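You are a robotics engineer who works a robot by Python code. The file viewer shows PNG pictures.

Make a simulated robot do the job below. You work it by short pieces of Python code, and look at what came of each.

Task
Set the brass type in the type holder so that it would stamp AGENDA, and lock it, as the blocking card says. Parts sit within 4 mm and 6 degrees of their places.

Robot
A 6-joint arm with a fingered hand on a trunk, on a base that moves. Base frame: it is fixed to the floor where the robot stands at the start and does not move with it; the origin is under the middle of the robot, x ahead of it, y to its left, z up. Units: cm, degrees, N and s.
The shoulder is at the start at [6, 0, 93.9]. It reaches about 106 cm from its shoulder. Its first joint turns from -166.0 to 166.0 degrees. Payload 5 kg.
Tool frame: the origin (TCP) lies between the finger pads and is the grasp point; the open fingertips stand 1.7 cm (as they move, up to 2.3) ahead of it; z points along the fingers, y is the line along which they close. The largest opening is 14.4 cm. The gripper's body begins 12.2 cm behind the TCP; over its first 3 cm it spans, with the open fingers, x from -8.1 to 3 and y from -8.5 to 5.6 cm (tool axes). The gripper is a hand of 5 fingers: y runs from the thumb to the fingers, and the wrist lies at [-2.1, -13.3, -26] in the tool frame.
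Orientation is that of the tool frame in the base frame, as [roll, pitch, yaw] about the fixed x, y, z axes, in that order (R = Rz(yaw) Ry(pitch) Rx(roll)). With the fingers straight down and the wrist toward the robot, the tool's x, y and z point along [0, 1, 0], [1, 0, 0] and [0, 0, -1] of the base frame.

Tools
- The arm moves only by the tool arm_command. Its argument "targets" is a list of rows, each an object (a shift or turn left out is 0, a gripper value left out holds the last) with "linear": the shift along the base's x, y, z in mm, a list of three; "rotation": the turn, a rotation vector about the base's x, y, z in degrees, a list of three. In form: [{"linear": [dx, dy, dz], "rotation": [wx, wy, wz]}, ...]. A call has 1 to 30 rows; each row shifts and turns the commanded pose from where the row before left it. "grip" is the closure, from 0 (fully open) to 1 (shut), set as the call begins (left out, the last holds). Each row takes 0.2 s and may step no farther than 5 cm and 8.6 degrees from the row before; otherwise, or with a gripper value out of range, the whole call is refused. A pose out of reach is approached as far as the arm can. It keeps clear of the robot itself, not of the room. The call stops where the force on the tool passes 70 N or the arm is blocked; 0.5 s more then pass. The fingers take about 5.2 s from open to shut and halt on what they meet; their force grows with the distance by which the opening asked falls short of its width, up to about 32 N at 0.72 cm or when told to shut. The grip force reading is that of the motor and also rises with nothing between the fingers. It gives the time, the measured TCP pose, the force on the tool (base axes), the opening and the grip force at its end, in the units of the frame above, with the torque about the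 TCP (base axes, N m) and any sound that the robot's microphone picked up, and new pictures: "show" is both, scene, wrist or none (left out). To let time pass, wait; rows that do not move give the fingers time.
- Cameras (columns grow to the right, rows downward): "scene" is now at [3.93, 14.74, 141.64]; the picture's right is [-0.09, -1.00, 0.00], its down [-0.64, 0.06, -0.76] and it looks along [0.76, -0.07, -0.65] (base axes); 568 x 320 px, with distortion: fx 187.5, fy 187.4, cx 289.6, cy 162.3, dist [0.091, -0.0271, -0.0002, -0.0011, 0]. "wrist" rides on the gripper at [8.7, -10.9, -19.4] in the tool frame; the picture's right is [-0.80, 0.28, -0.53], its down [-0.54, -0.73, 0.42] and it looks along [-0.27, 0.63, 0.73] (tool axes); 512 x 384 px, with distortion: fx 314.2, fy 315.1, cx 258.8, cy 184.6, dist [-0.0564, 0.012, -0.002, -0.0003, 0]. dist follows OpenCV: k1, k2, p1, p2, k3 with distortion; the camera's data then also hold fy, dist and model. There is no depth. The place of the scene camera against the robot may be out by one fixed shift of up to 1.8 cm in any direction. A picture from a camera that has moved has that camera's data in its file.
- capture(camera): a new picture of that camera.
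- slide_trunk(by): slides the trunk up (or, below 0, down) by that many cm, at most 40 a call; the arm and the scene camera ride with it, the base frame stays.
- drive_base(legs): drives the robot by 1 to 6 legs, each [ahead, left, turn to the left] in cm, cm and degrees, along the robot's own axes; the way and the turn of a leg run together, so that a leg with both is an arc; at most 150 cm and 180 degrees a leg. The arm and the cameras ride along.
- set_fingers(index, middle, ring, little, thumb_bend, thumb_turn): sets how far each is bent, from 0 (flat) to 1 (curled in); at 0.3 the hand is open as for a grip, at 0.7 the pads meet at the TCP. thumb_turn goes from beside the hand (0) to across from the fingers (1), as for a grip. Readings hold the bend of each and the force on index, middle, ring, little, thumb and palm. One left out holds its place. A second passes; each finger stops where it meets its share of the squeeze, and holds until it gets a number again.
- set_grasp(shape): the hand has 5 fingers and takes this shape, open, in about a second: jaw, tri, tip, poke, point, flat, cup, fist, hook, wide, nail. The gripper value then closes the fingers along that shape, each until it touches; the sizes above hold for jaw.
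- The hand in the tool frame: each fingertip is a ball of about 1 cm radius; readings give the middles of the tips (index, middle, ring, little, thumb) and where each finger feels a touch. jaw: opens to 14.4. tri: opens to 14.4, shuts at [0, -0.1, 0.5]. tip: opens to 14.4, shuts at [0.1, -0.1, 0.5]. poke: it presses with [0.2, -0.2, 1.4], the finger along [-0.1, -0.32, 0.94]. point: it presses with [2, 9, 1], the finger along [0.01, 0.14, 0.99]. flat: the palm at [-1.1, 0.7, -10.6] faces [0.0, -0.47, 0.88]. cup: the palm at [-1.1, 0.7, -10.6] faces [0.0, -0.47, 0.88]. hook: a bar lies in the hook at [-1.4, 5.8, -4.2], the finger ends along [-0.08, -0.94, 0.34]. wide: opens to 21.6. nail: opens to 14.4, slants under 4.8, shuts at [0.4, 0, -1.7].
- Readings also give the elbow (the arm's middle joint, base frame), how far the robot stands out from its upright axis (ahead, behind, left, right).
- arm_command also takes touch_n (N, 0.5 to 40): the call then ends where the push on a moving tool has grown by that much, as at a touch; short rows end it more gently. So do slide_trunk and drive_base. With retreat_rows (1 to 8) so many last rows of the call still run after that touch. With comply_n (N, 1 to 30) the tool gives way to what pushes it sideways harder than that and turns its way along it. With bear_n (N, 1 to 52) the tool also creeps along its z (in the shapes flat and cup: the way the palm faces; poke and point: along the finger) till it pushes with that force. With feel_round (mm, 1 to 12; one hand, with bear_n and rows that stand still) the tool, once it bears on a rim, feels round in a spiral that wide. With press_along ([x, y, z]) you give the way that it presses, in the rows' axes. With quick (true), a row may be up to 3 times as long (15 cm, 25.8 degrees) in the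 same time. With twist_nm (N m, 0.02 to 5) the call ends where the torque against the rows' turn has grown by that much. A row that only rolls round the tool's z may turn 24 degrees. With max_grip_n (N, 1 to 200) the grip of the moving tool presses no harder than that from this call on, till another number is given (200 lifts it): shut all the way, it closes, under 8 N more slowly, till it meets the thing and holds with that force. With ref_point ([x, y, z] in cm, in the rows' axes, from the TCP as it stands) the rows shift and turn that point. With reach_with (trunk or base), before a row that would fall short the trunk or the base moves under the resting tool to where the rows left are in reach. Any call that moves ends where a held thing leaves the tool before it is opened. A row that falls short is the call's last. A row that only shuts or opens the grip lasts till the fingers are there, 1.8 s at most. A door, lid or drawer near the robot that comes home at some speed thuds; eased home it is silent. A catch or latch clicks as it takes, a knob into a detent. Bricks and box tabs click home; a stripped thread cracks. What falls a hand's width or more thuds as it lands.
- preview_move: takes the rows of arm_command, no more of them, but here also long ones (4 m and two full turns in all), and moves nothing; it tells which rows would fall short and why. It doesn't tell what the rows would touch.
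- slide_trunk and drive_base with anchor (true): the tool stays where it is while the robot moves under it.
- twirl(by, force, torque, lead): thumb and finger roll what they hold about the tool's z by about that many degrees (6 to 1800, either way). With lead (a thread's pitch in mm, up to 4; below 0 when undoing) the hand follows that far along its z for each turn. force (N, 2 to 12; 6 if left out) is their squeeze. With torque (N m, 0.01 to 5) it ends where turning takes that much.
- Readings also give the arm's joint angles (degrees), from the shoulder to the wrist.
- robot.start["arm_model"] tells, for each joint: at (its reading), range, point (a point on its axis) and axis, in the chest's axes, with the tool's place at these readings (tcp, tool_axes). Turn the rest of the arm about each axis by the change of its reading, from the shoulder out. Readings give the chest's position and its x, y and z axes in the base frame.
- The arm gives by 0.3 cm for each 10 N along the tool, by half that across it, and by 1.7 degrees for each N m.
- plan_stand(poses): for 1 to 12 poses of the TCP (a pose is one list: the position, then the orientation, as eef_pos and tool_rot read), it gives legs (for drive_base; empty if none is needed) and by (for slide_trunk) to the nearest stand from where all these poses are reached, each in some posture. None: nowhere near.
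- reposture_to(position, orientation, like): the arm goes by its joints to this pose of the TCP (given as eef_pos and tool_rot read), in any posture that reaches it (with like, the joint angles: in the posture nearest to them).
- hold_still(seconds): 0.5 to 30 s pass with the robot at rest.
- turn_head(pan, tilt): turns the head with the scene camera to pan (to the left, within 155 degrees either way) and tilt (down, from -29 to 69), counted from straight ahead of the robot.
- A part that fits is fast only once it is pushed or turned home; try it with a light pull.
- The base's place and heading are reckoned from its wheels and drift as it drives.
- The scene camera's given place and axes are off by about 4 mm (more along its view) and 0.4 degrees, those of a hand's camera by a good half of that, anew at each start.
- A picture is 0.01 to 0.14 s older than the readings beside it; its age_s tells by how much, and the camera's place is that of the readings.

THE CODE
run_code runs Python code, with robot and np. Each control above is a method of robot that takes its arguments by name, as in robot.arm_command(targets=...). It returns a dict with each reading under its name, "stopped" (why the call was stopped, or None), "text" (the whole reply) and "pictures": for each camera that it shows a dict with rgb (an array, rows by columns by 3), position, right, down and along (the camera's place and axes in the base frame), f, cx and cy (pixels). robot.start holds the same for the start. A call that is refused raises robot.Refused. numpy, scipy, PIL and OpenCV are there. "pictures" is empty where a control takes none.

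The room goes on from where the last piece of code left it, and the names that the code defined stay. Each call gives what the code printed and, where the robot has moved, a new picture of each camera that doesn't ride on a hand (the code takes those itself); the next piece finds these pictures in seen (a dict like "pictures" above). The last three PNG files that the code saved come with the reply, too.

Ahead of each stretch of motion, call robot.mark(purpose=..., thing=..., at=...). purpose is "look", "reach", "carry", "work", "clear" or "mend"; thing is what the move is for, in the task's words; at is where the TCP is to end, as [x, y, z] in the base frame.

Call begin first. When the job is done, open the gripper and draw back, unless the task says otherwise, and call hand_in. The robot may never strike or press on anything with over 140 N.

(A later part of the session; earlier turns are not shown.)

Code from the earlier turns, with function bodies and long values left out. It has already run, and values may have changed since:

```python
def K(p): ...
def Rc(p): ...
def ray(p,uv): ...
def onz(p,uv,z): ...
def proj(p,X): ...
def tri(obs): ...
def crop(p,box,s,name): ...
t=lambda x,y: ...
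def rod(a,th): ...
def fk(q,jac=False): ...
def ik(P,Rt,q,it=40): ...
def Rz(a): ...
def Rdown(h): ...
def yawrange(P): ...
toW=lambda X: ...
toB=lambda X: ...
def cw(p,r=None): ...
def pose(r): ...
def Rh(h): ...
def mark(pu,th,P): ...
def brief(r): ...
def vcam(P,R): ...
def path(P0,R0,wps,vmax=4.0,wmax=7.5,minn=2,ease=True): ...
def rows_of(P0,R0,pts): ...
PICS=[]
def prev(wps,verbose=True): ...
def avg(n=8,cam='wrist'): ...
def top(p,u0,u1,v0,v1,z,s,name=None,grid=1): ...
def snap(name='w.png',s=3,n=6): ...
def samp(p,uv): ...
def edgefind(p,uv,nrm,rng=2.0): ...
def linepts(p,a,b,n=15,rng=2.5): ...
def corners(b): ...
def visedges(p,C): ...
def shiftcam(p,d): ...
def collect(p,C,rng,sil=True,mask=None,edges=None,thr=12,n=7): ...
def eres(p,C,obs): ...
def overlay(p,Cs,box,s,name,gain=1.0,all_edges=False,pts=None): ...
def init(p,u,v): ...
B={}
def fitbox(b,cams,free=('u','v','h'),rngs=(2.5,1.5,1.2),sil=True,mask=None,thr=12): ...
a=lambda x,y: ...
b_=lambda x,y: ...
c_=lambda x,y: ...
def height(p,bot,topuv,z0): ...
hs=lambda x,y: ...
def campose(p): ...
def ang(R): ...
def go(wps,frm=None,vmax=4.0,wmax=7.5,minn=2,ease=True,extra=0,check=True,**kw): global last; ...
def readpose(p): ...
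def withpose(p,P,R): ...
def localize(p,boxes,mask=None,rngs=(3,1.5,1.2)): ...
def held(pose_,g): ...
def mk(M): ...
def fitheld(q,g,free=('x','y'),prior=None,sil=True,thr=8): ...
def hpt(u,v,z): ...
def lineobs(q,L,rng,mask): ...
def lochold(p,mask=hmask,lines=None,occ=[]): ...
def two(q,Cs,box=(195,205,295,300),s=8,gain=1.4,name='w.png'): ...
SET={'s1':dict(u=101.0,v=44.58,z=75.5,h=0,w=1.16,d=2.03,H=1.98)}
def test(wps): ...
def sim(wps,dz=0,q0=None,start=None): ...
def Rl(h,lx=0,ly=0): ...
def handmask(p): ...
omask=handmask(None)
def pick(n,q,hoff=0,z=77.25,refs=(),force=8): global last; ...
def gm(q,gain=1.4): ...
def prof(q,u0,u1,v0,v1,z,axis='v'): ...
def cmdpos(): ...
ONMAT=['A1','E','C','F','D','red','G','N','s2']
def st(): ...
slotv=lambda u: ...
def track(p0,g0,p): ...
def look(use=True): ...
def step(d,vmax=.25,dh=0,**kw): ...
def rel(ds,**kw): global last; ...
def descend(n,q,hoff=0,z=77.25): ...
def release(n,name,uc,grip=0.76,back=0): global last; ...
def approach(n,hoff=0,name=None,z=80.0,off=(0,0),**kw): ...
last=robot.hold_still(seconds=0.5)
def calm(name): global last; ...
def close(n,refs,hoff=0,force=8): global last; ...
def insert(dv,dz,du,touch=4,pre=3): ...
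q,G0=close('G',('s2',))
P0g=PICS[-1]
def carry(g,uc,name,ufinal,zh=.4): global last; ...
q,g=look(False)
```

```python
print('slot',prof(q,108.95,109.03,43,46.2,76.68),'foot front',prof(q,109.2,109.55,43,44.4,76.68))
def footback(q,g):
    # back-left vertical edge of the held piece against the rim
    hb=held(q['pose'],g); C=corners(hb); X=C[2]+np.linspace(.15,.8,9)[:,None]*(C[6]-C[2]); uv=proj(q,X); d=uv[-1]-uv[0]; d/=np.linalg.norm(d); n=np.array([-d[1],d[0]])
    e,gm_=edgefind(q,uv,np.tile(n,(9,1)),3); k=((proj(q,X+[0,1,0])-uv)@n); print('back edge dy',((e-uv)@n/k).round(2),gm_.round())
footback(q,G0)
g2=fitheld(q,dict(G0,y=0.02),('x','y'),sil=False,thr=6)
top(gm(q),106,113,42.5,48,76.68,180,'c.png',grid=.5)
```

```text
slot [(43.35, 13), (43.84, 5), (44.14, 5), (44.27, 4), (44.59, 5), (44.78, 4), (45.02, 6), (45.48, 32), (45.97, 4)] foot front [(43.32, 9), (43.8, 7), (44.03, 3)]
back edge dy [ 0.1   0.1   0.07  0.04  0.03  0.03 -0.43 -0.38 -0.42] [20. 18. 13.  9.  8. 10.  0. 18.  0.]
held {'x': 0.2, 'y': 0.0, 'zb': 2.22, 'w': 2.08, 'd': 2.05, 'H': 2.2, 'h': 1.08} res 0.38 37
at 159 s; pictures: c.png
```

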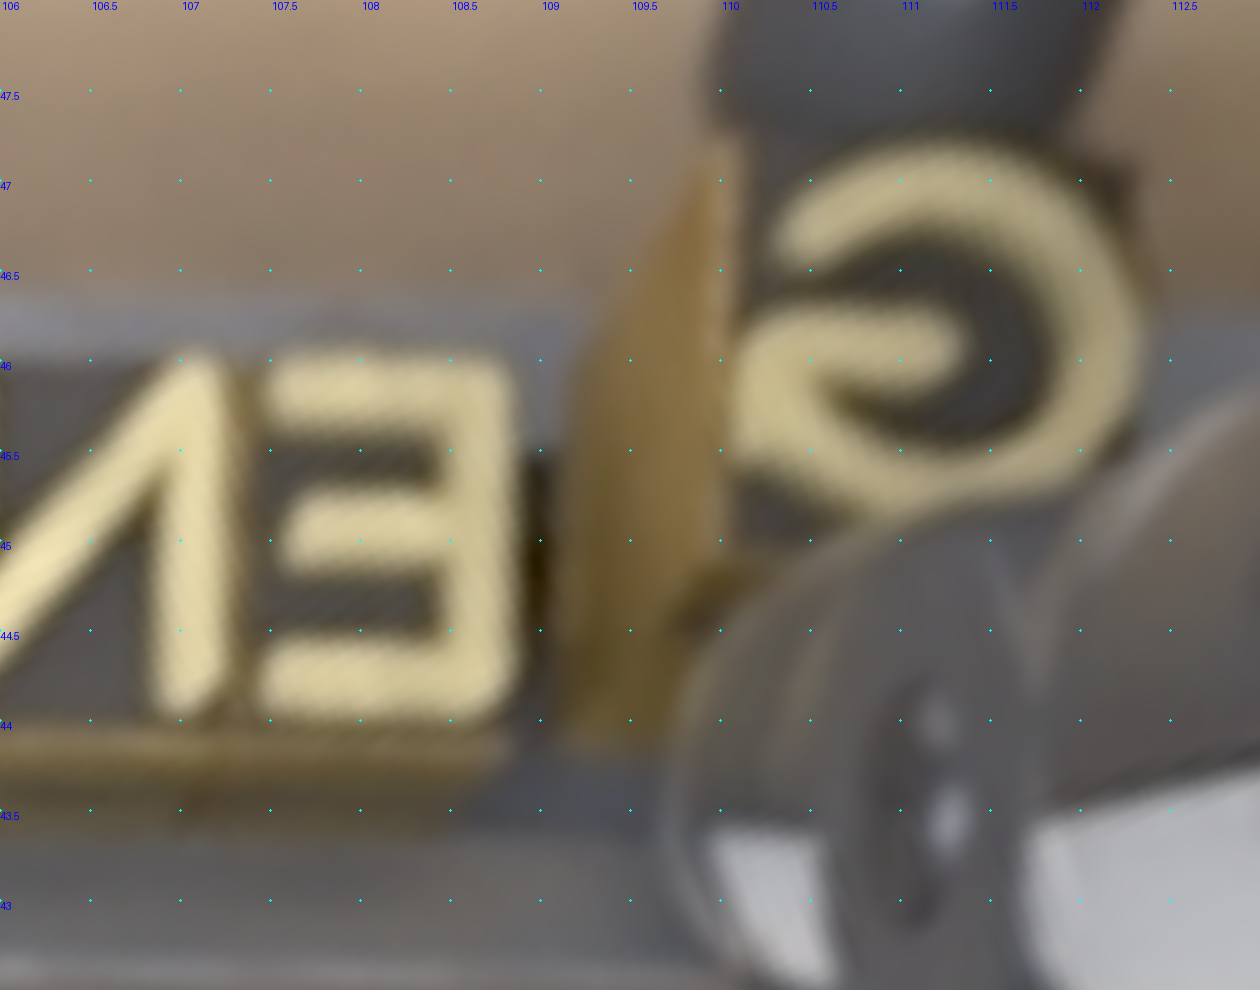

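```python
G0=g2
insert(-.17,.92,.56)
q,g=look(False)
```

```text
t 162.4 P [109.84  44.42  78.37] h,tilt [-1.3  0.   0.1] F [ 1.57  0.68 -0.7 ] w 1.84 gf 7.9 ff [7.6, 0.1, 0.0, 0.0, 7.4, 0.1] stop None
   tips [-0.01, 1.75, 0.49] [0.07, -2.0, 0.37] q [49.3, 3.5, 0.0, 120.3, 33.7, 44.6, -90.6] {'mean force': [0.58, -0.45, -0.45], 'touch': [[0.1, 1.04, 0.51], None, None, None, [0.07, -1.09, 0.37]], "joints allow a turn about the tool's z of": [20.0, -80.0]}
pic 42
loc [109.77  44.42  78.32] [-1.79 -0.13  0.27] corr [-0.1  -0.06 -0.   -0.17  0.2  -0.55] n 66 res 0.39
cmd [109.75  44.49  78.29] read [109.87  44.48  78.32]
foot u 108.51 110.61 dv -0.09 z 76.1 h [-0.71 -0.13  0.27]
at 162 s; pictures: scene, w.png, c.png
```

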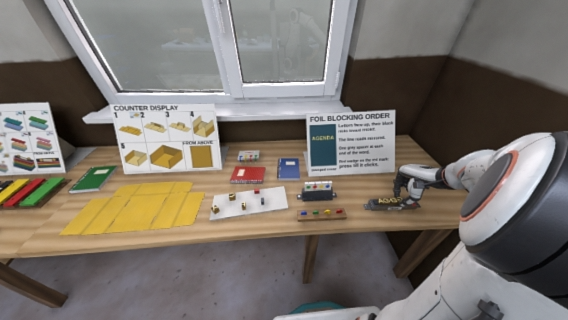

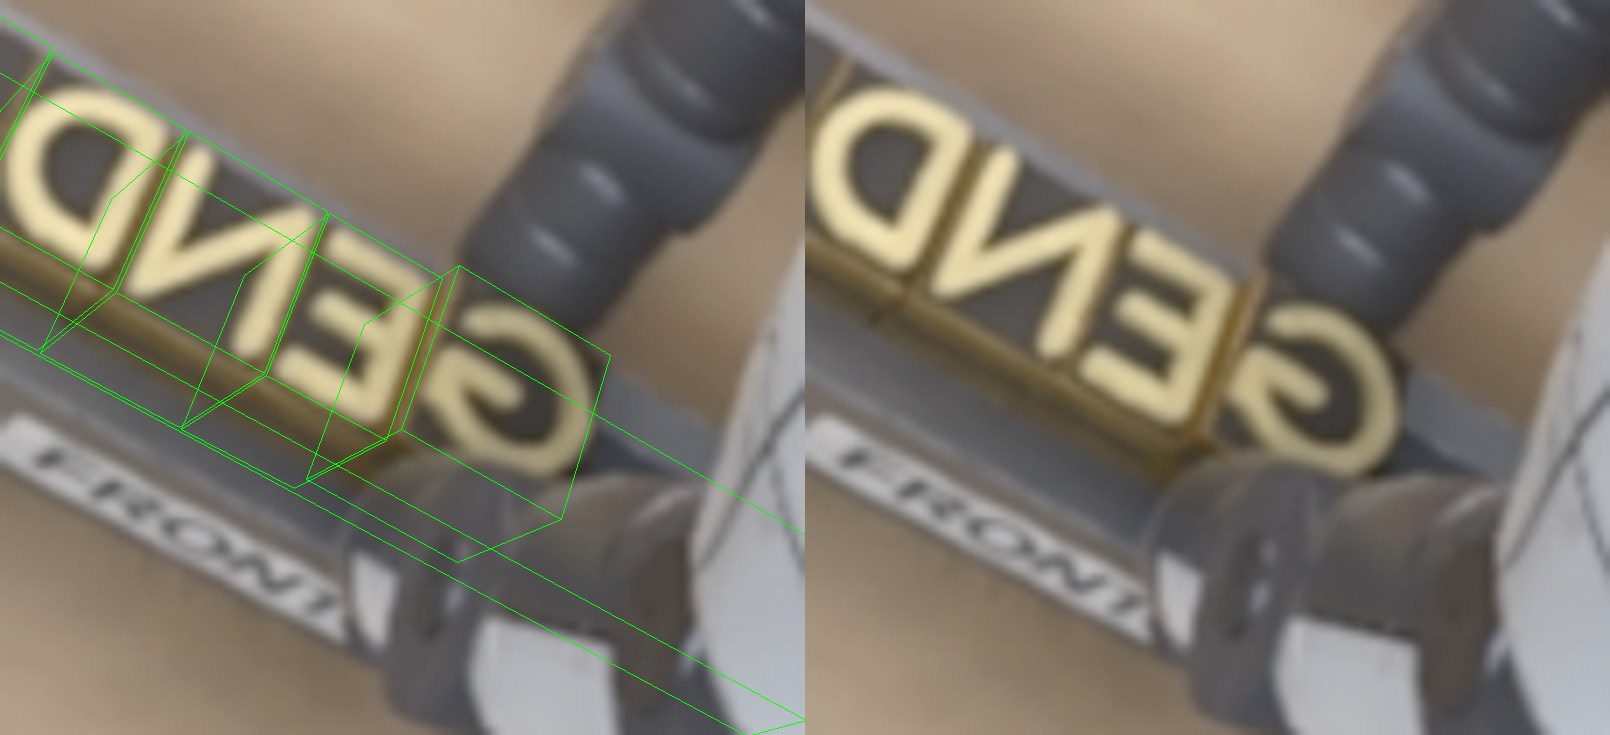

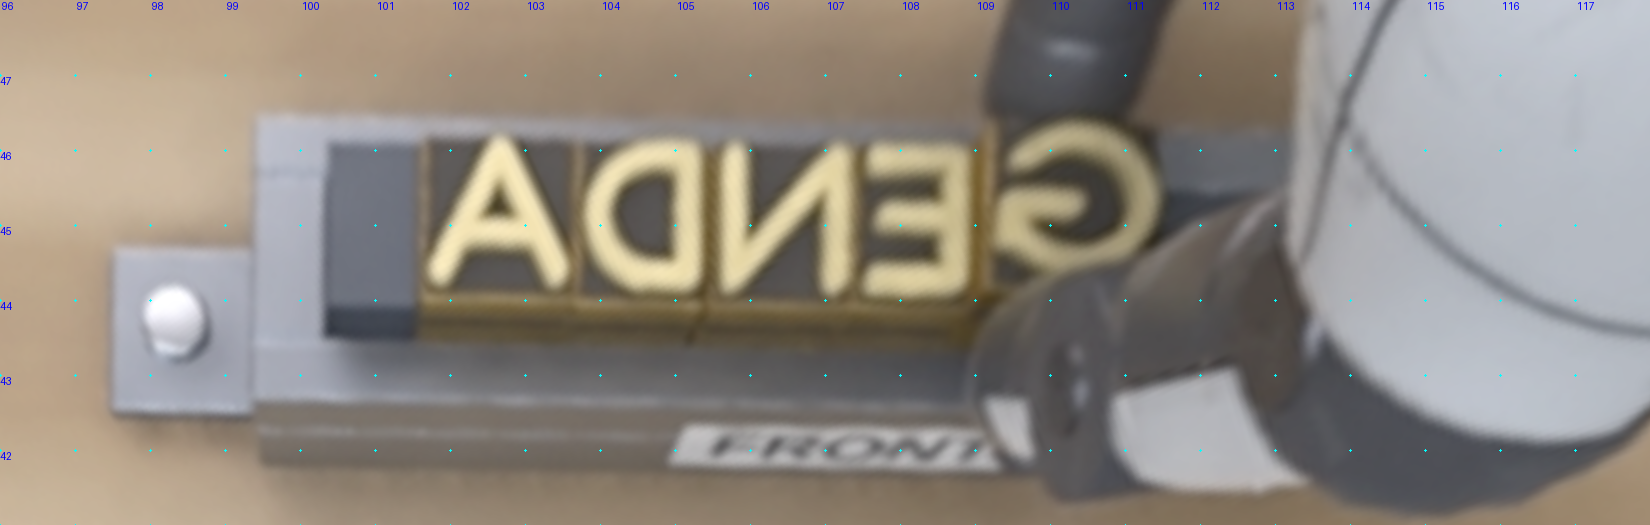

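```python
q=release('G','brass letter G',109.68,0.735); st()
```

```text
t 164.2 P [109.81  44.42  78.39] h,tilt [-1.3  0.   0.1] F [-0.01 -0.58  0.1 ] w 3.79 gf 0.1 ff [0.0, 0.1, 0.0, 0.1, 0.0, 0.0] stop None
   tips [-0.02, 2.89, 0.6] [0.01, -3.02, 0.4] q [49.3, 3.5, 0.0, 120.3, 33.7, 44.6, -90.5] {'mean force': [0.01, 0.02, -0.09], "joints allow a turn about the tool's z of": [20.0, -80.0]}
pic 43
loc [109.75  44.45  78.37] [-1.57 -0.09  0.22] corr [-0.1  -0.03  0.03 -0.12  0.14 -0.33] n 68 res 0.36
164.2 3.79 0.1 [[-0.02, 2.89, 0.6], [-1.27, -0.51, -6.85], [-3.56, -0.94, -7.94], [-5.19, -1.09, -8.93], [0.01, -3.02, 0.4]] [-0.3, -0.5, 0.1] [0.59, 0.94, 0.96, 0.97, 0.59, 1.0]
at 164 s; pictures: scene, c.png
```

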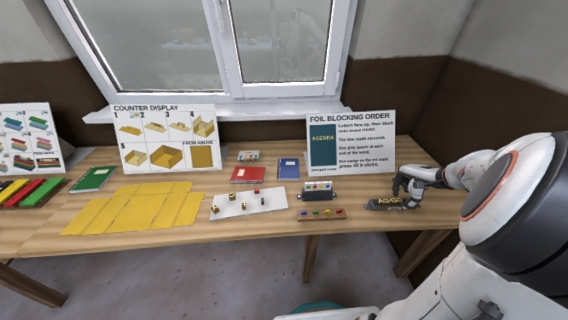

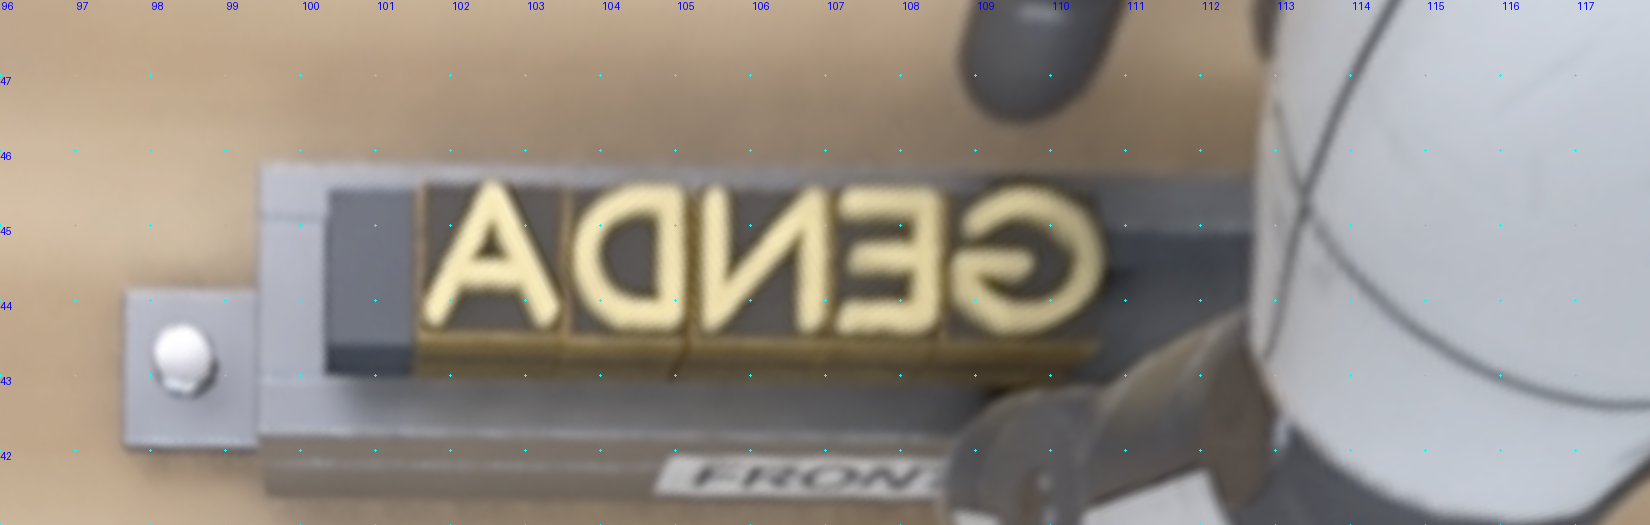

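```python
q=approach('A1',name='second brass letter A')
B['A1']=fitbox(B['A1'],[q],mask=omask)
if abs(last['fingertips'][0][0])<.15:
    descend('A1',q,z=77.3)
    q,G0=close('A1',()); P0g=PICS[-1]
```

```text
t 169.5 P [40.34 46.13 80.11] h,tilt [45.3   0.14 -0.42] F [0.48 0.16 0.  ] w 3.82 gf 0.1 ff [0.0, 0.1, 0.0, 0.1, 0.0, 0.1] stop None
   tips [-0.02, 2.89, 0.6] [0.01, -3.02, 0.4] q [-38.1, 6.7, 0.0, 113.4, 1.8, 27.0, -19.9] {"joints allow a turn about the tool's z of": [0.0, 0.0]}
pic 44
loc [40.41 46.14 80.13] [45.3   0.16 -0.37] corr [ 0.02 -0.06  0.    0.01  0.04 -0.01]
cmd [40.47 46.23 80.05] [[-0.02, 2.89, 0.6], [-1.24, -0.46, -6.68]]
{'u': 40.48, 'v': 46.28, 'z': 75.0, 'h': 45.53, 'w': 1.92, 'd': 2.05, 'H': 2.2} med res 0.12 28
t 171.2 P [40.53 46.31 77.33] h,tilt [45.2  -0.35  0.07] F [ 0.36 -0.02  0.  ] w 3.82 gf 0.1 ff [0.0, 0.1, 0.1, 0.1, 0.1, 0.0] stop None
   tips [-0.02, 2.89, 0.6] [0.01, -3.02, 0.4] q [-37.6, 8.9, 0.0, 115.1, 7.0, 22.9, -23.1] {"joints allow a turn about the tool's z of": [0.0, 0.0]}
t 173.1 P [40.54 46.34 77.32] h,tilt [45.2  -0.35  0.07] F [-0.01  0.22  0.  ] w 1.64 gf 8.2 ff [7.2, 0.0, 0.0, 0.1, 7.2, 0.0] stop None
   tips [0.13, 1.6, 0.59] [-0.01, -2.18, 0.37] q [-37.5, 9.0, 0.0, 115.1, 7.1, 22.8, -23.2] {'mean force': [0.01, -0.05, 0.26], 'touch': [[0.0, 0.81, 0.56], None, None, None, [-0.01, -1.36, 0.48]], "joints allow a turn about the tool's z of": [0.0, 0.0]}
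173.1 1.64 8.2 [[0.13, 1.6, 0.59], [-1.13, -0.45, -7.75], [-3.49, -1.02, -8.73], [-5.21, -1.05, -9.61], [-0.01, -2.18, 0.37]] [0.1, 0.2, 0.0] [0.66, 0.98, 0.99, 1.0, 0.64, 1.0]
pic 45
loc [40.54 46.34 77.27] [45.27 -0.35  0.  ] corr [0. 0. 0. 0. 0. 0.]
held {'x': 0.05, 'y': -0.34, 'zb': 2.27, 'w': 1.92, 'd': 2.05, 'H': 2.2, 'h': 2.25} res 0.11 26
at 173 s; pictures: scene, w.png, s.png
```

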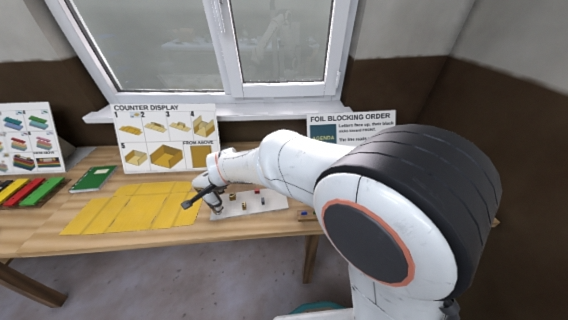

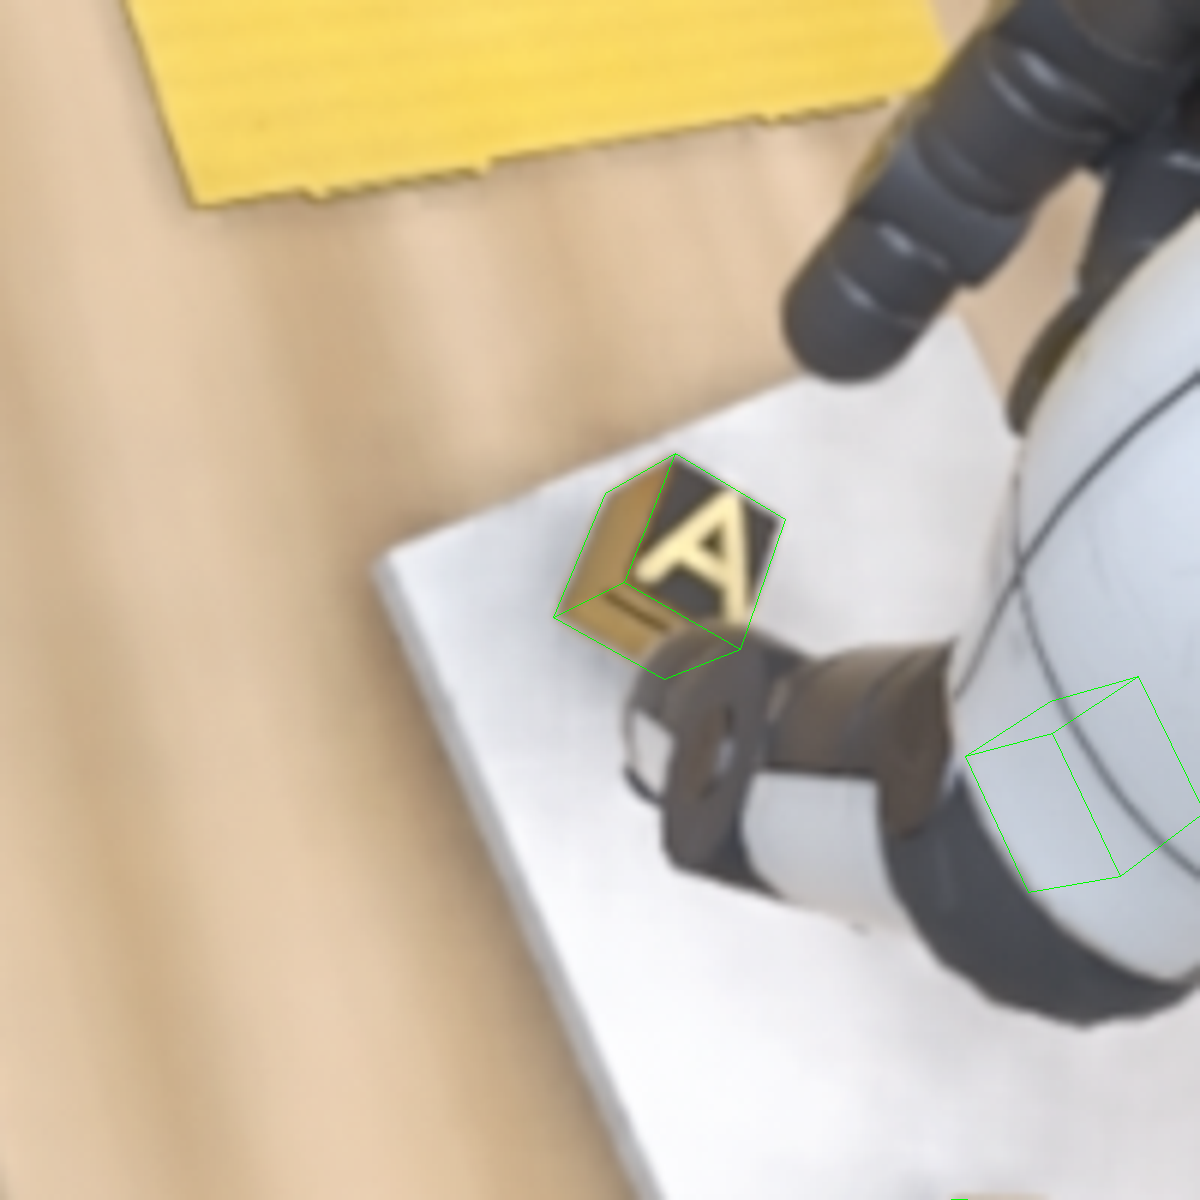

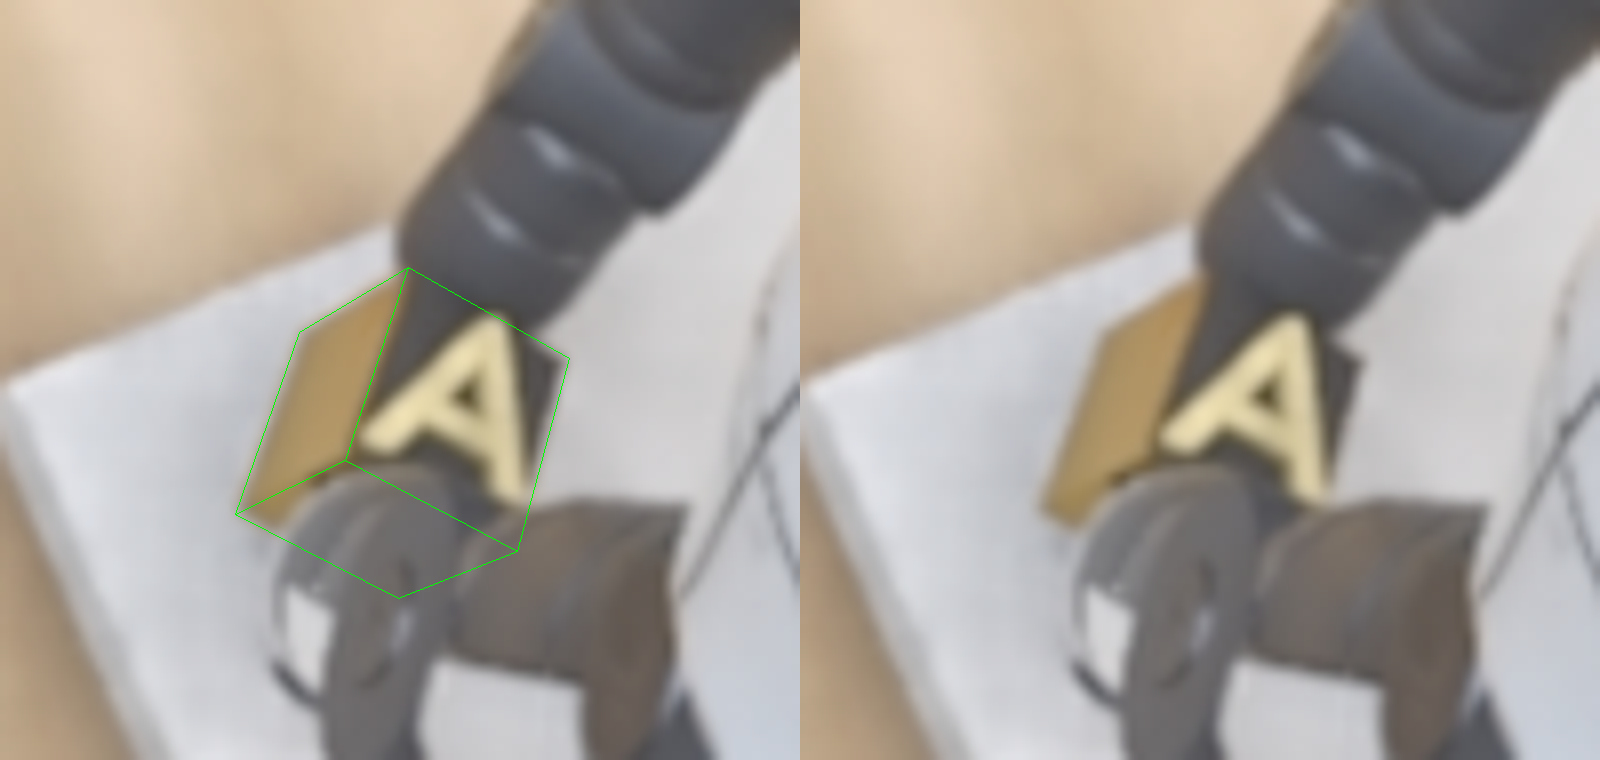

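```python
G0['y']=-.28
carry(G0,112.3,'second brass letter A',111.8); ONMAT.remove('A1')
def gauge(q,g):
    g2=fitheld(q,g,('x','y'),sil=False,thr=6); footback(q,g2)
    C=corners(held(q['pose'],g2)); ul=C[:4,0].min()
    print('foot',C[:4].round(2).tolist())
    print('slot',prof(q,ul-.06,ul+.02,43,46.2,76.68),'foot front',prof(q,ul+.2,ul+.5,43,44.4,76.68))
    top(gm(q),ul-3,ul+4,42.5,48,76.68,180,'s.png',grid=.5); return g2
q,g=look(False); g2=gauge(q,G0)
```

```text
t 179.2 P [112.17  44.65  79.35] h,tilt [-1.2  0.   0.2] F [ 0.77  0.67 -1.5 ] w 1.72 gf 8.0 ff [7.6, 0.0, 0.0, 0.0, 7.6, 0.0] stop None
   tips [0.13, 1.6, 0.59] [-0.01, -2.18, 0.37] q [51.2, 5.7, 0.0, 116.2, 31.8, 47.5, -91.2] {'touch': [[0.02, 0.78, 0.59], None, None, None, [0.01, -1.26, 0.43]], "joints allow a turn about the tool's z of": [20.0, -80.0]}
target [112.35  44.76  79.35]
pic 46
loc [112.18  44.81  79.37] [-1.26 -0.61  0.4 ] corr [-0.05  0.12  0.03 -0.66  0.23 -0.03] n 87 res 0.37
cmd [112.28  44.74  79.32] read [112.23  44.69  79.35]
foot u 111.13 113.09 dv -0.01 z 77.11 h [ 1.   -0.61  0.4 ]
held {'x': 0.06, 'y': -0.35, 'zb': 2.27, 'w': 1.92, 'd': 2.05, 'H': 2.2, 'h': 2.25} res 0.23 31
back edge dy [-0.04 -0.01 -0.03 -0.04 -0.01  0.03  0.01 -0.39 -0.27] [16. 16. 16. 14. 11. 10.  8. 11. 14.]
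foot [[111.16, 43.4, 77.13], [113.08, 43.43, 77.11], [111.12, 45.45, 77.11], [113.04, 45.48, 77.09]]
slot [(43.24, 4), (43.42, 15), (43.87, 3), (44.02, 3), (44.48, 7), (44.75, 4), (44.86, 4), (45.12, 6), (45.36, 10), (45.55, 30), (46.04, 4)] foot front [(43.4, 14), (43.62, 11), (43.82, 5)]
at 179 s; pictures: scene, w.png, c.png, s.png
```

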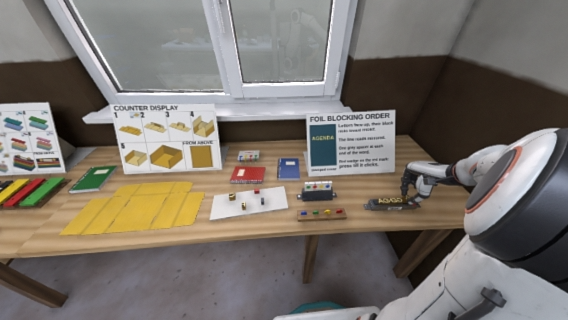

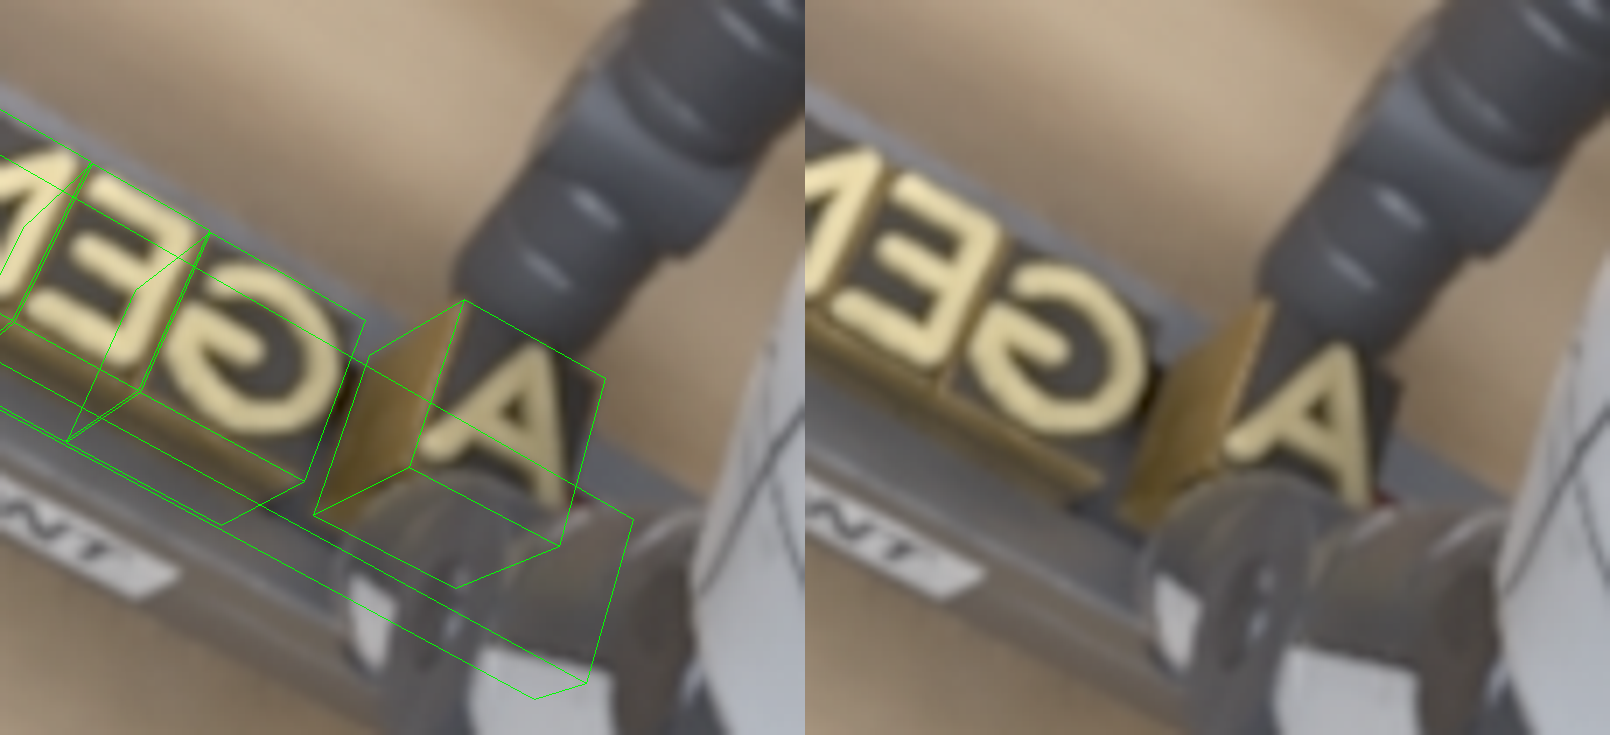

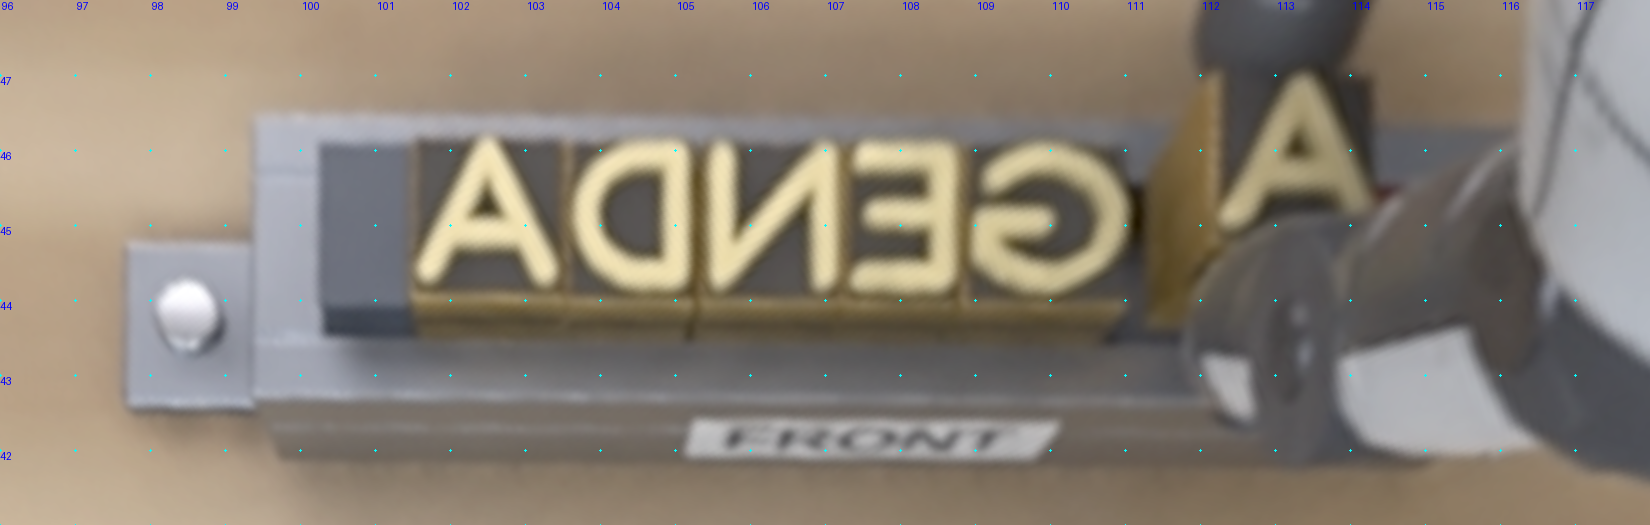

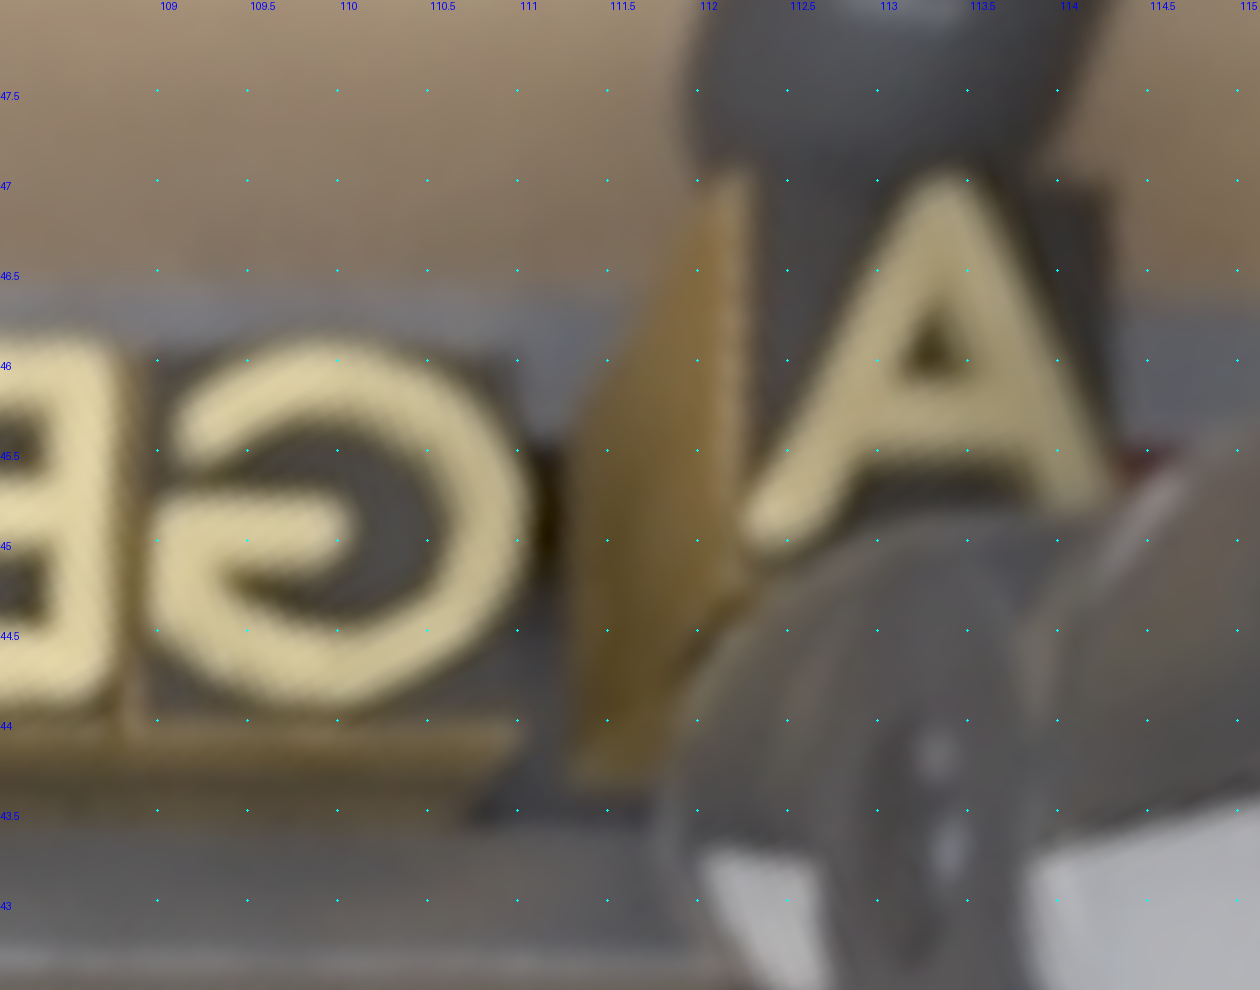

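```python
G0=g2
insert(0,.98,.66,pre=1)
q,g=look(False)
```

```text
t 182.2 P [111.68  44.85  78.47] h,tilt [-1.2  0.   0.1] F [ 0.21  0.24 -0.8 ] w 1.72 gf 7.6 ff [7.4, 0.0, 0.0, 0.1, 7.3, 0.0] stop None
   tips [0.13, 1.6, 0.59] [-0.01, -2.18, 0.37] q [50.6, 5.7, 0.0, 117.5, 33.3, 46.0, -91.8] {'mean force': [0.51, -0.21, -0.79], 'touch': [[0.14, 0.71, 0.56], None, None, None, [-0.06, -1.32, 0.38]], "joints allow a turn about the tool's z of": [20.0, -80.0]}
pic 47
loc [111.61  44.78  78.5 ] [-1.38 -0.04  0.46] corr [-0.06 -0.03  0.   -0.14  0.32 -0.21] n 79 res 0.43
cmd [111.62  44.75  78.34] read [111.67  44.81  78.5 ]
foot u 110.55 112.5 dv -0.08 z 76.23 h [ 0.87 -0.04  0.46]
at 182 s; pictures: scene, w.png, c.png
```

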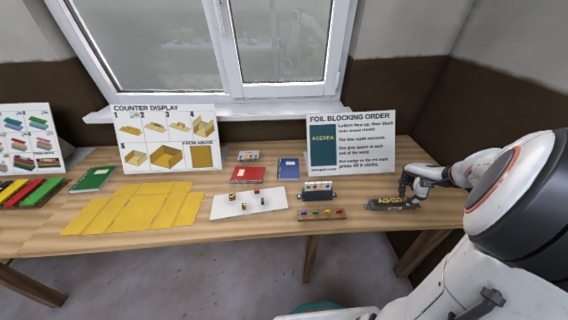

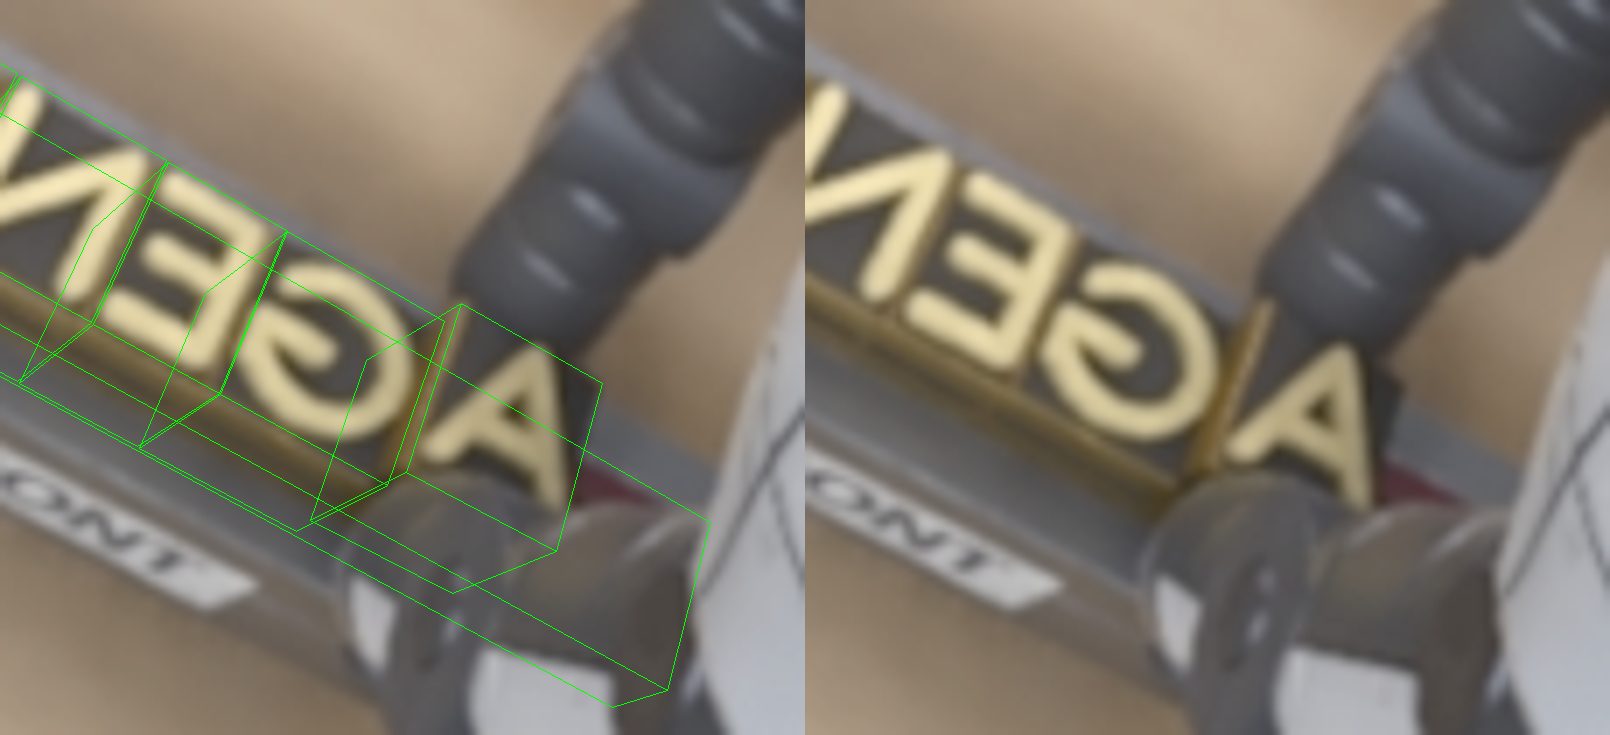

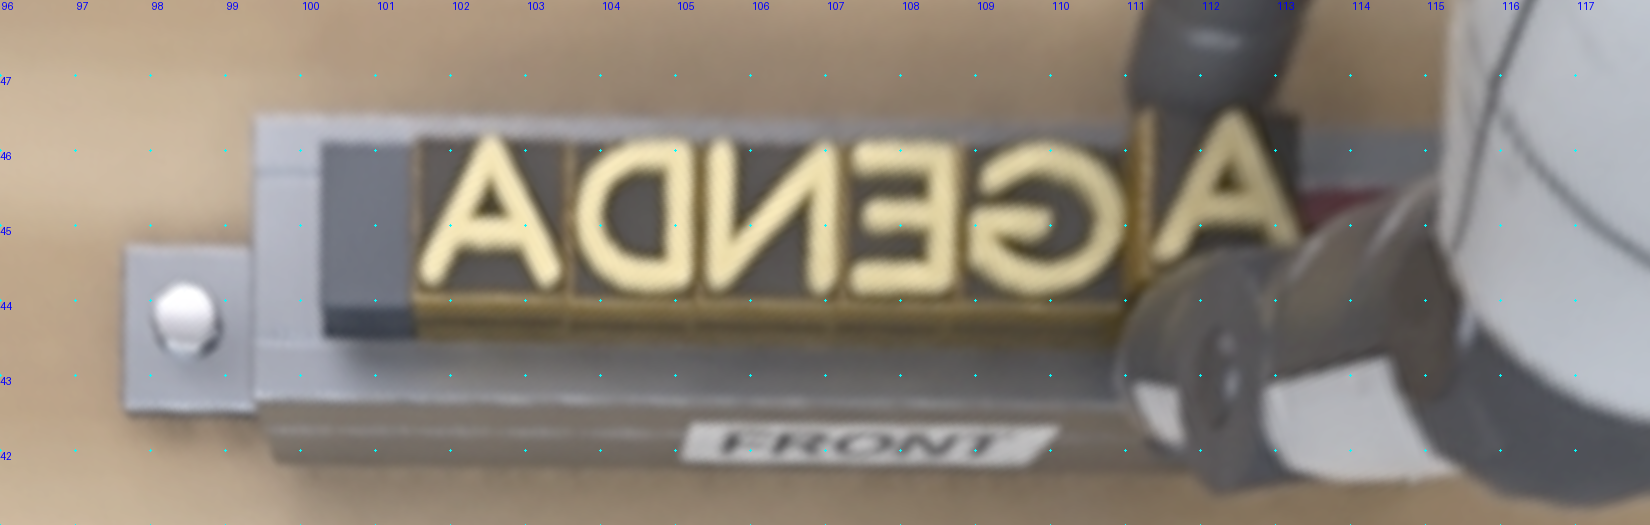

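```python
q=release('A1','second brass letter A',111.6,0.735); st()
```

```text
t 183.7 P [111.64  44.79  78.34] h,tilt [-1.2  0.   0.2] F [-0.63  0.1  -0.6 ] w 4.18 gf 0.1 ff [0.0, 0.1, 0.0, 0.0, 0.0, 0.0] stop None
   tips [0.04, 2.97, 0.47] [-0.05, -3.13, 0.43] q [50.6, 5.6, 0.0, 117.6, 33.3, 46.0, -91.7] {'mean force': [0.41, -0.36, -0.18], "joints allow a turn about the tool's z of": [20.0, -80.0]}
pic 48
loc [111.52  44.77  78.46] [-1.45 -0.24  0.46] corr [-0.11  0.04  0.06 -0.28  0.32 -0.2 ] n 81 res 0.5
183.7 4.18 0.1 [[0.04, 2.97, 0.47], [-1.19, -0.63, -7.17], [-3.54, -0.92, -8.1], [-5.19, -1.22, -9.11], [-0.05, -3.13, 0.43]] [-0.5, 0.4, -0.6] [0.58, 0.95, 0.96, 0.98, 0.58, 1.0]
at 184 s; pictures: scene, c.png
```

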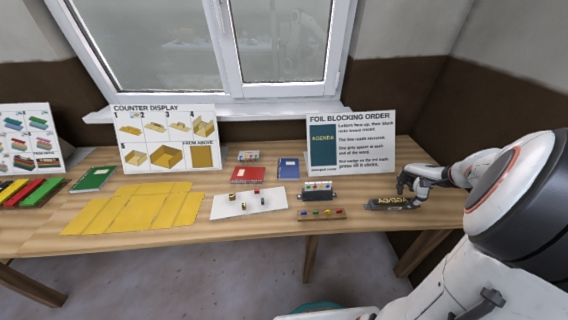

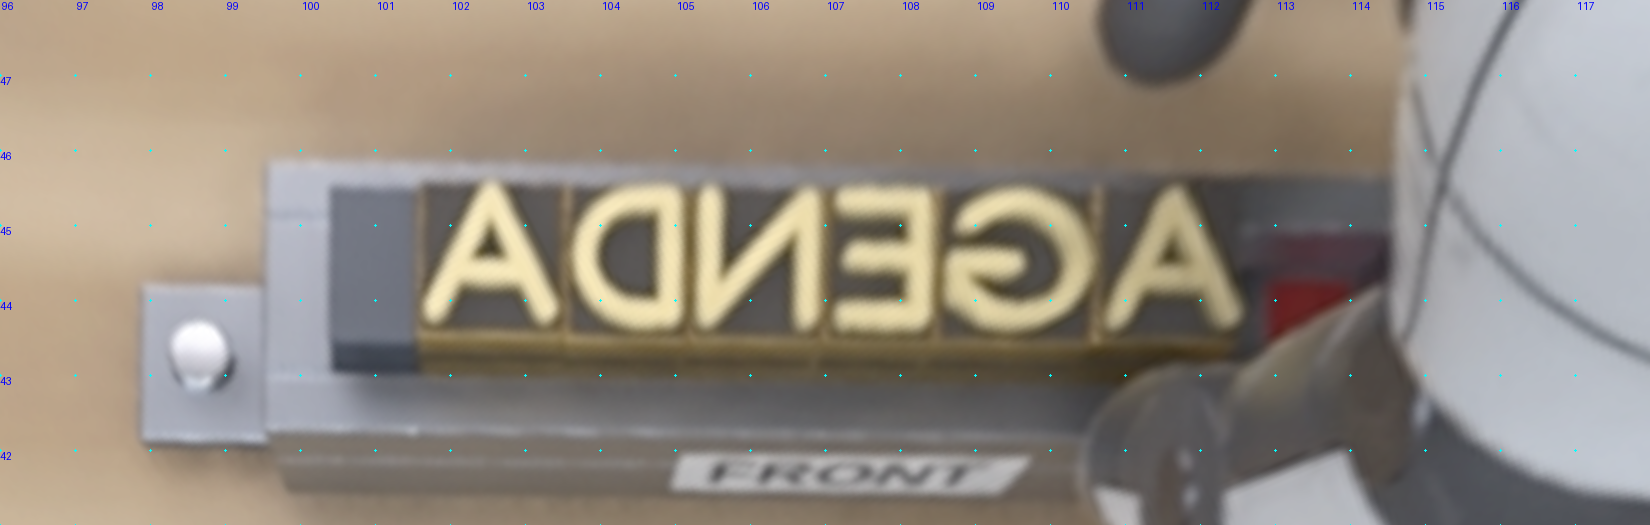

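```python
for n,u in dict(s1=101.0,A2=102.55,D=104.38,N=106.1,E=107.78,G=109.58,A1=111.6).items(): SET[n]['u']=u
q=approach('s2',name='second grey spacer')
B['s2']=fitbox(B['s2'],[q],mask=omask)
if abs(last['fingertips'][0][0])<.15:
    descend('s2',q,z=77.08)
    q,G0=close('s2',('C','F','red')); P0g=PICS[-1]
```

```text
t 188.1 P [57.87 48.75 79.89] h,tilt [ 3.5   0.21 -0.19] F [-0.17 -0.1  -0.6 ] w 4.18 gf 0.1 ff [0.0, 0.0, 0.0, 0.0, 0.0, 0.0] stop None
   tips [0.04, 2.97, 0.47] [-0.05, -3.13, 0.43] q [-29.7, -4.7, 0.0, 126.8, -44.0, 33.1, 45.9] {"joints allow a turn about the tool's z of": [200.0, -10.0]}
pic 49
loc [57.83 48.7  79.94] [ 3.37  0.21 -0.2 ] corr [-0.04 -0.09  0.03 -0.03 -0.07 -0.15]
cmd [57.85 48.83 80.  ] [[0.04, 2.97, 0.47], [-1.24, -0.57, -6.77]]
{'u': 57.84, 'v': 48.79, 'z': 75.0, 'h': 3.71, 'w': 1.15, 'd': 2.05, 'H': 2.0} med res 0.08 30
t 190.0 P [57.84 48.75 76.89] h,tilt [ 3.4   0.32 -0.28] F [-0.99  0.12  0.7 ] w 4.18 gf 0.1 ff [0.0, 0.0, 0.1, 0.1, 0.1, 0.0] stop None
   tips [0.04, 2.97, 0.47] [-0.05, -3.13, 0.43] q [-29.7, -2.1, 0.0, 128.9, -48.6, 28.9, 53.3] {"joints allow a turn about the tool's z of": [200.0, -10.0]}
t 192.3 P [57.83 48.76 76.91] h,tilt [ 3.5   0.21 -0.19] F [-0.66 -0.26  0.  ] w 1.65 gf 7.7 ff [6.9, 0.0, 0.0, 0.0, 6.8, 0.0] stop None
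   tips [0.17, 1.66, 0.59] [-0.1, -2.13, 0.43] q [-29.7, -2.1, 0.0, 128.8, -48.6, 28.9, 53.4] {'mean force': [-0.01, 0.13, 0.1], 'touch': [[0.02, 0.89, 0.67], None, None, None, [-0.02, -1.1, 0.42]], "joints allow a turn about the tool's z of": [200.0, -10.0]}
192.3 1.65 7.7 [[0.17, 1.66, 0.59], [-1.2, -0.44, -7.83], [-3.53, -0.87, -8.97], [-5.23, -0.91, -9.64], [-0.1, -2.13, 0.43]] [-0.7, 0.1, 0.0] [0.65, 0.98, 1.0, 1.0, 0.64, 1.0]
pic 50
loc [57.84 48.71 76.95] [ 3.34  0.25 -0.32] corr [-0.07 -0.05  0.04  0.05 -0.11 -0.13]
held {'x': -0.0, 'y': -0.13, 'zb': 1.95, 'w': 1.15, 'd': 2.05, 'H': 2.0, 'h': 0.97} res 0.09 20
at 192 s; pictures: scene, w.png, s.png
```

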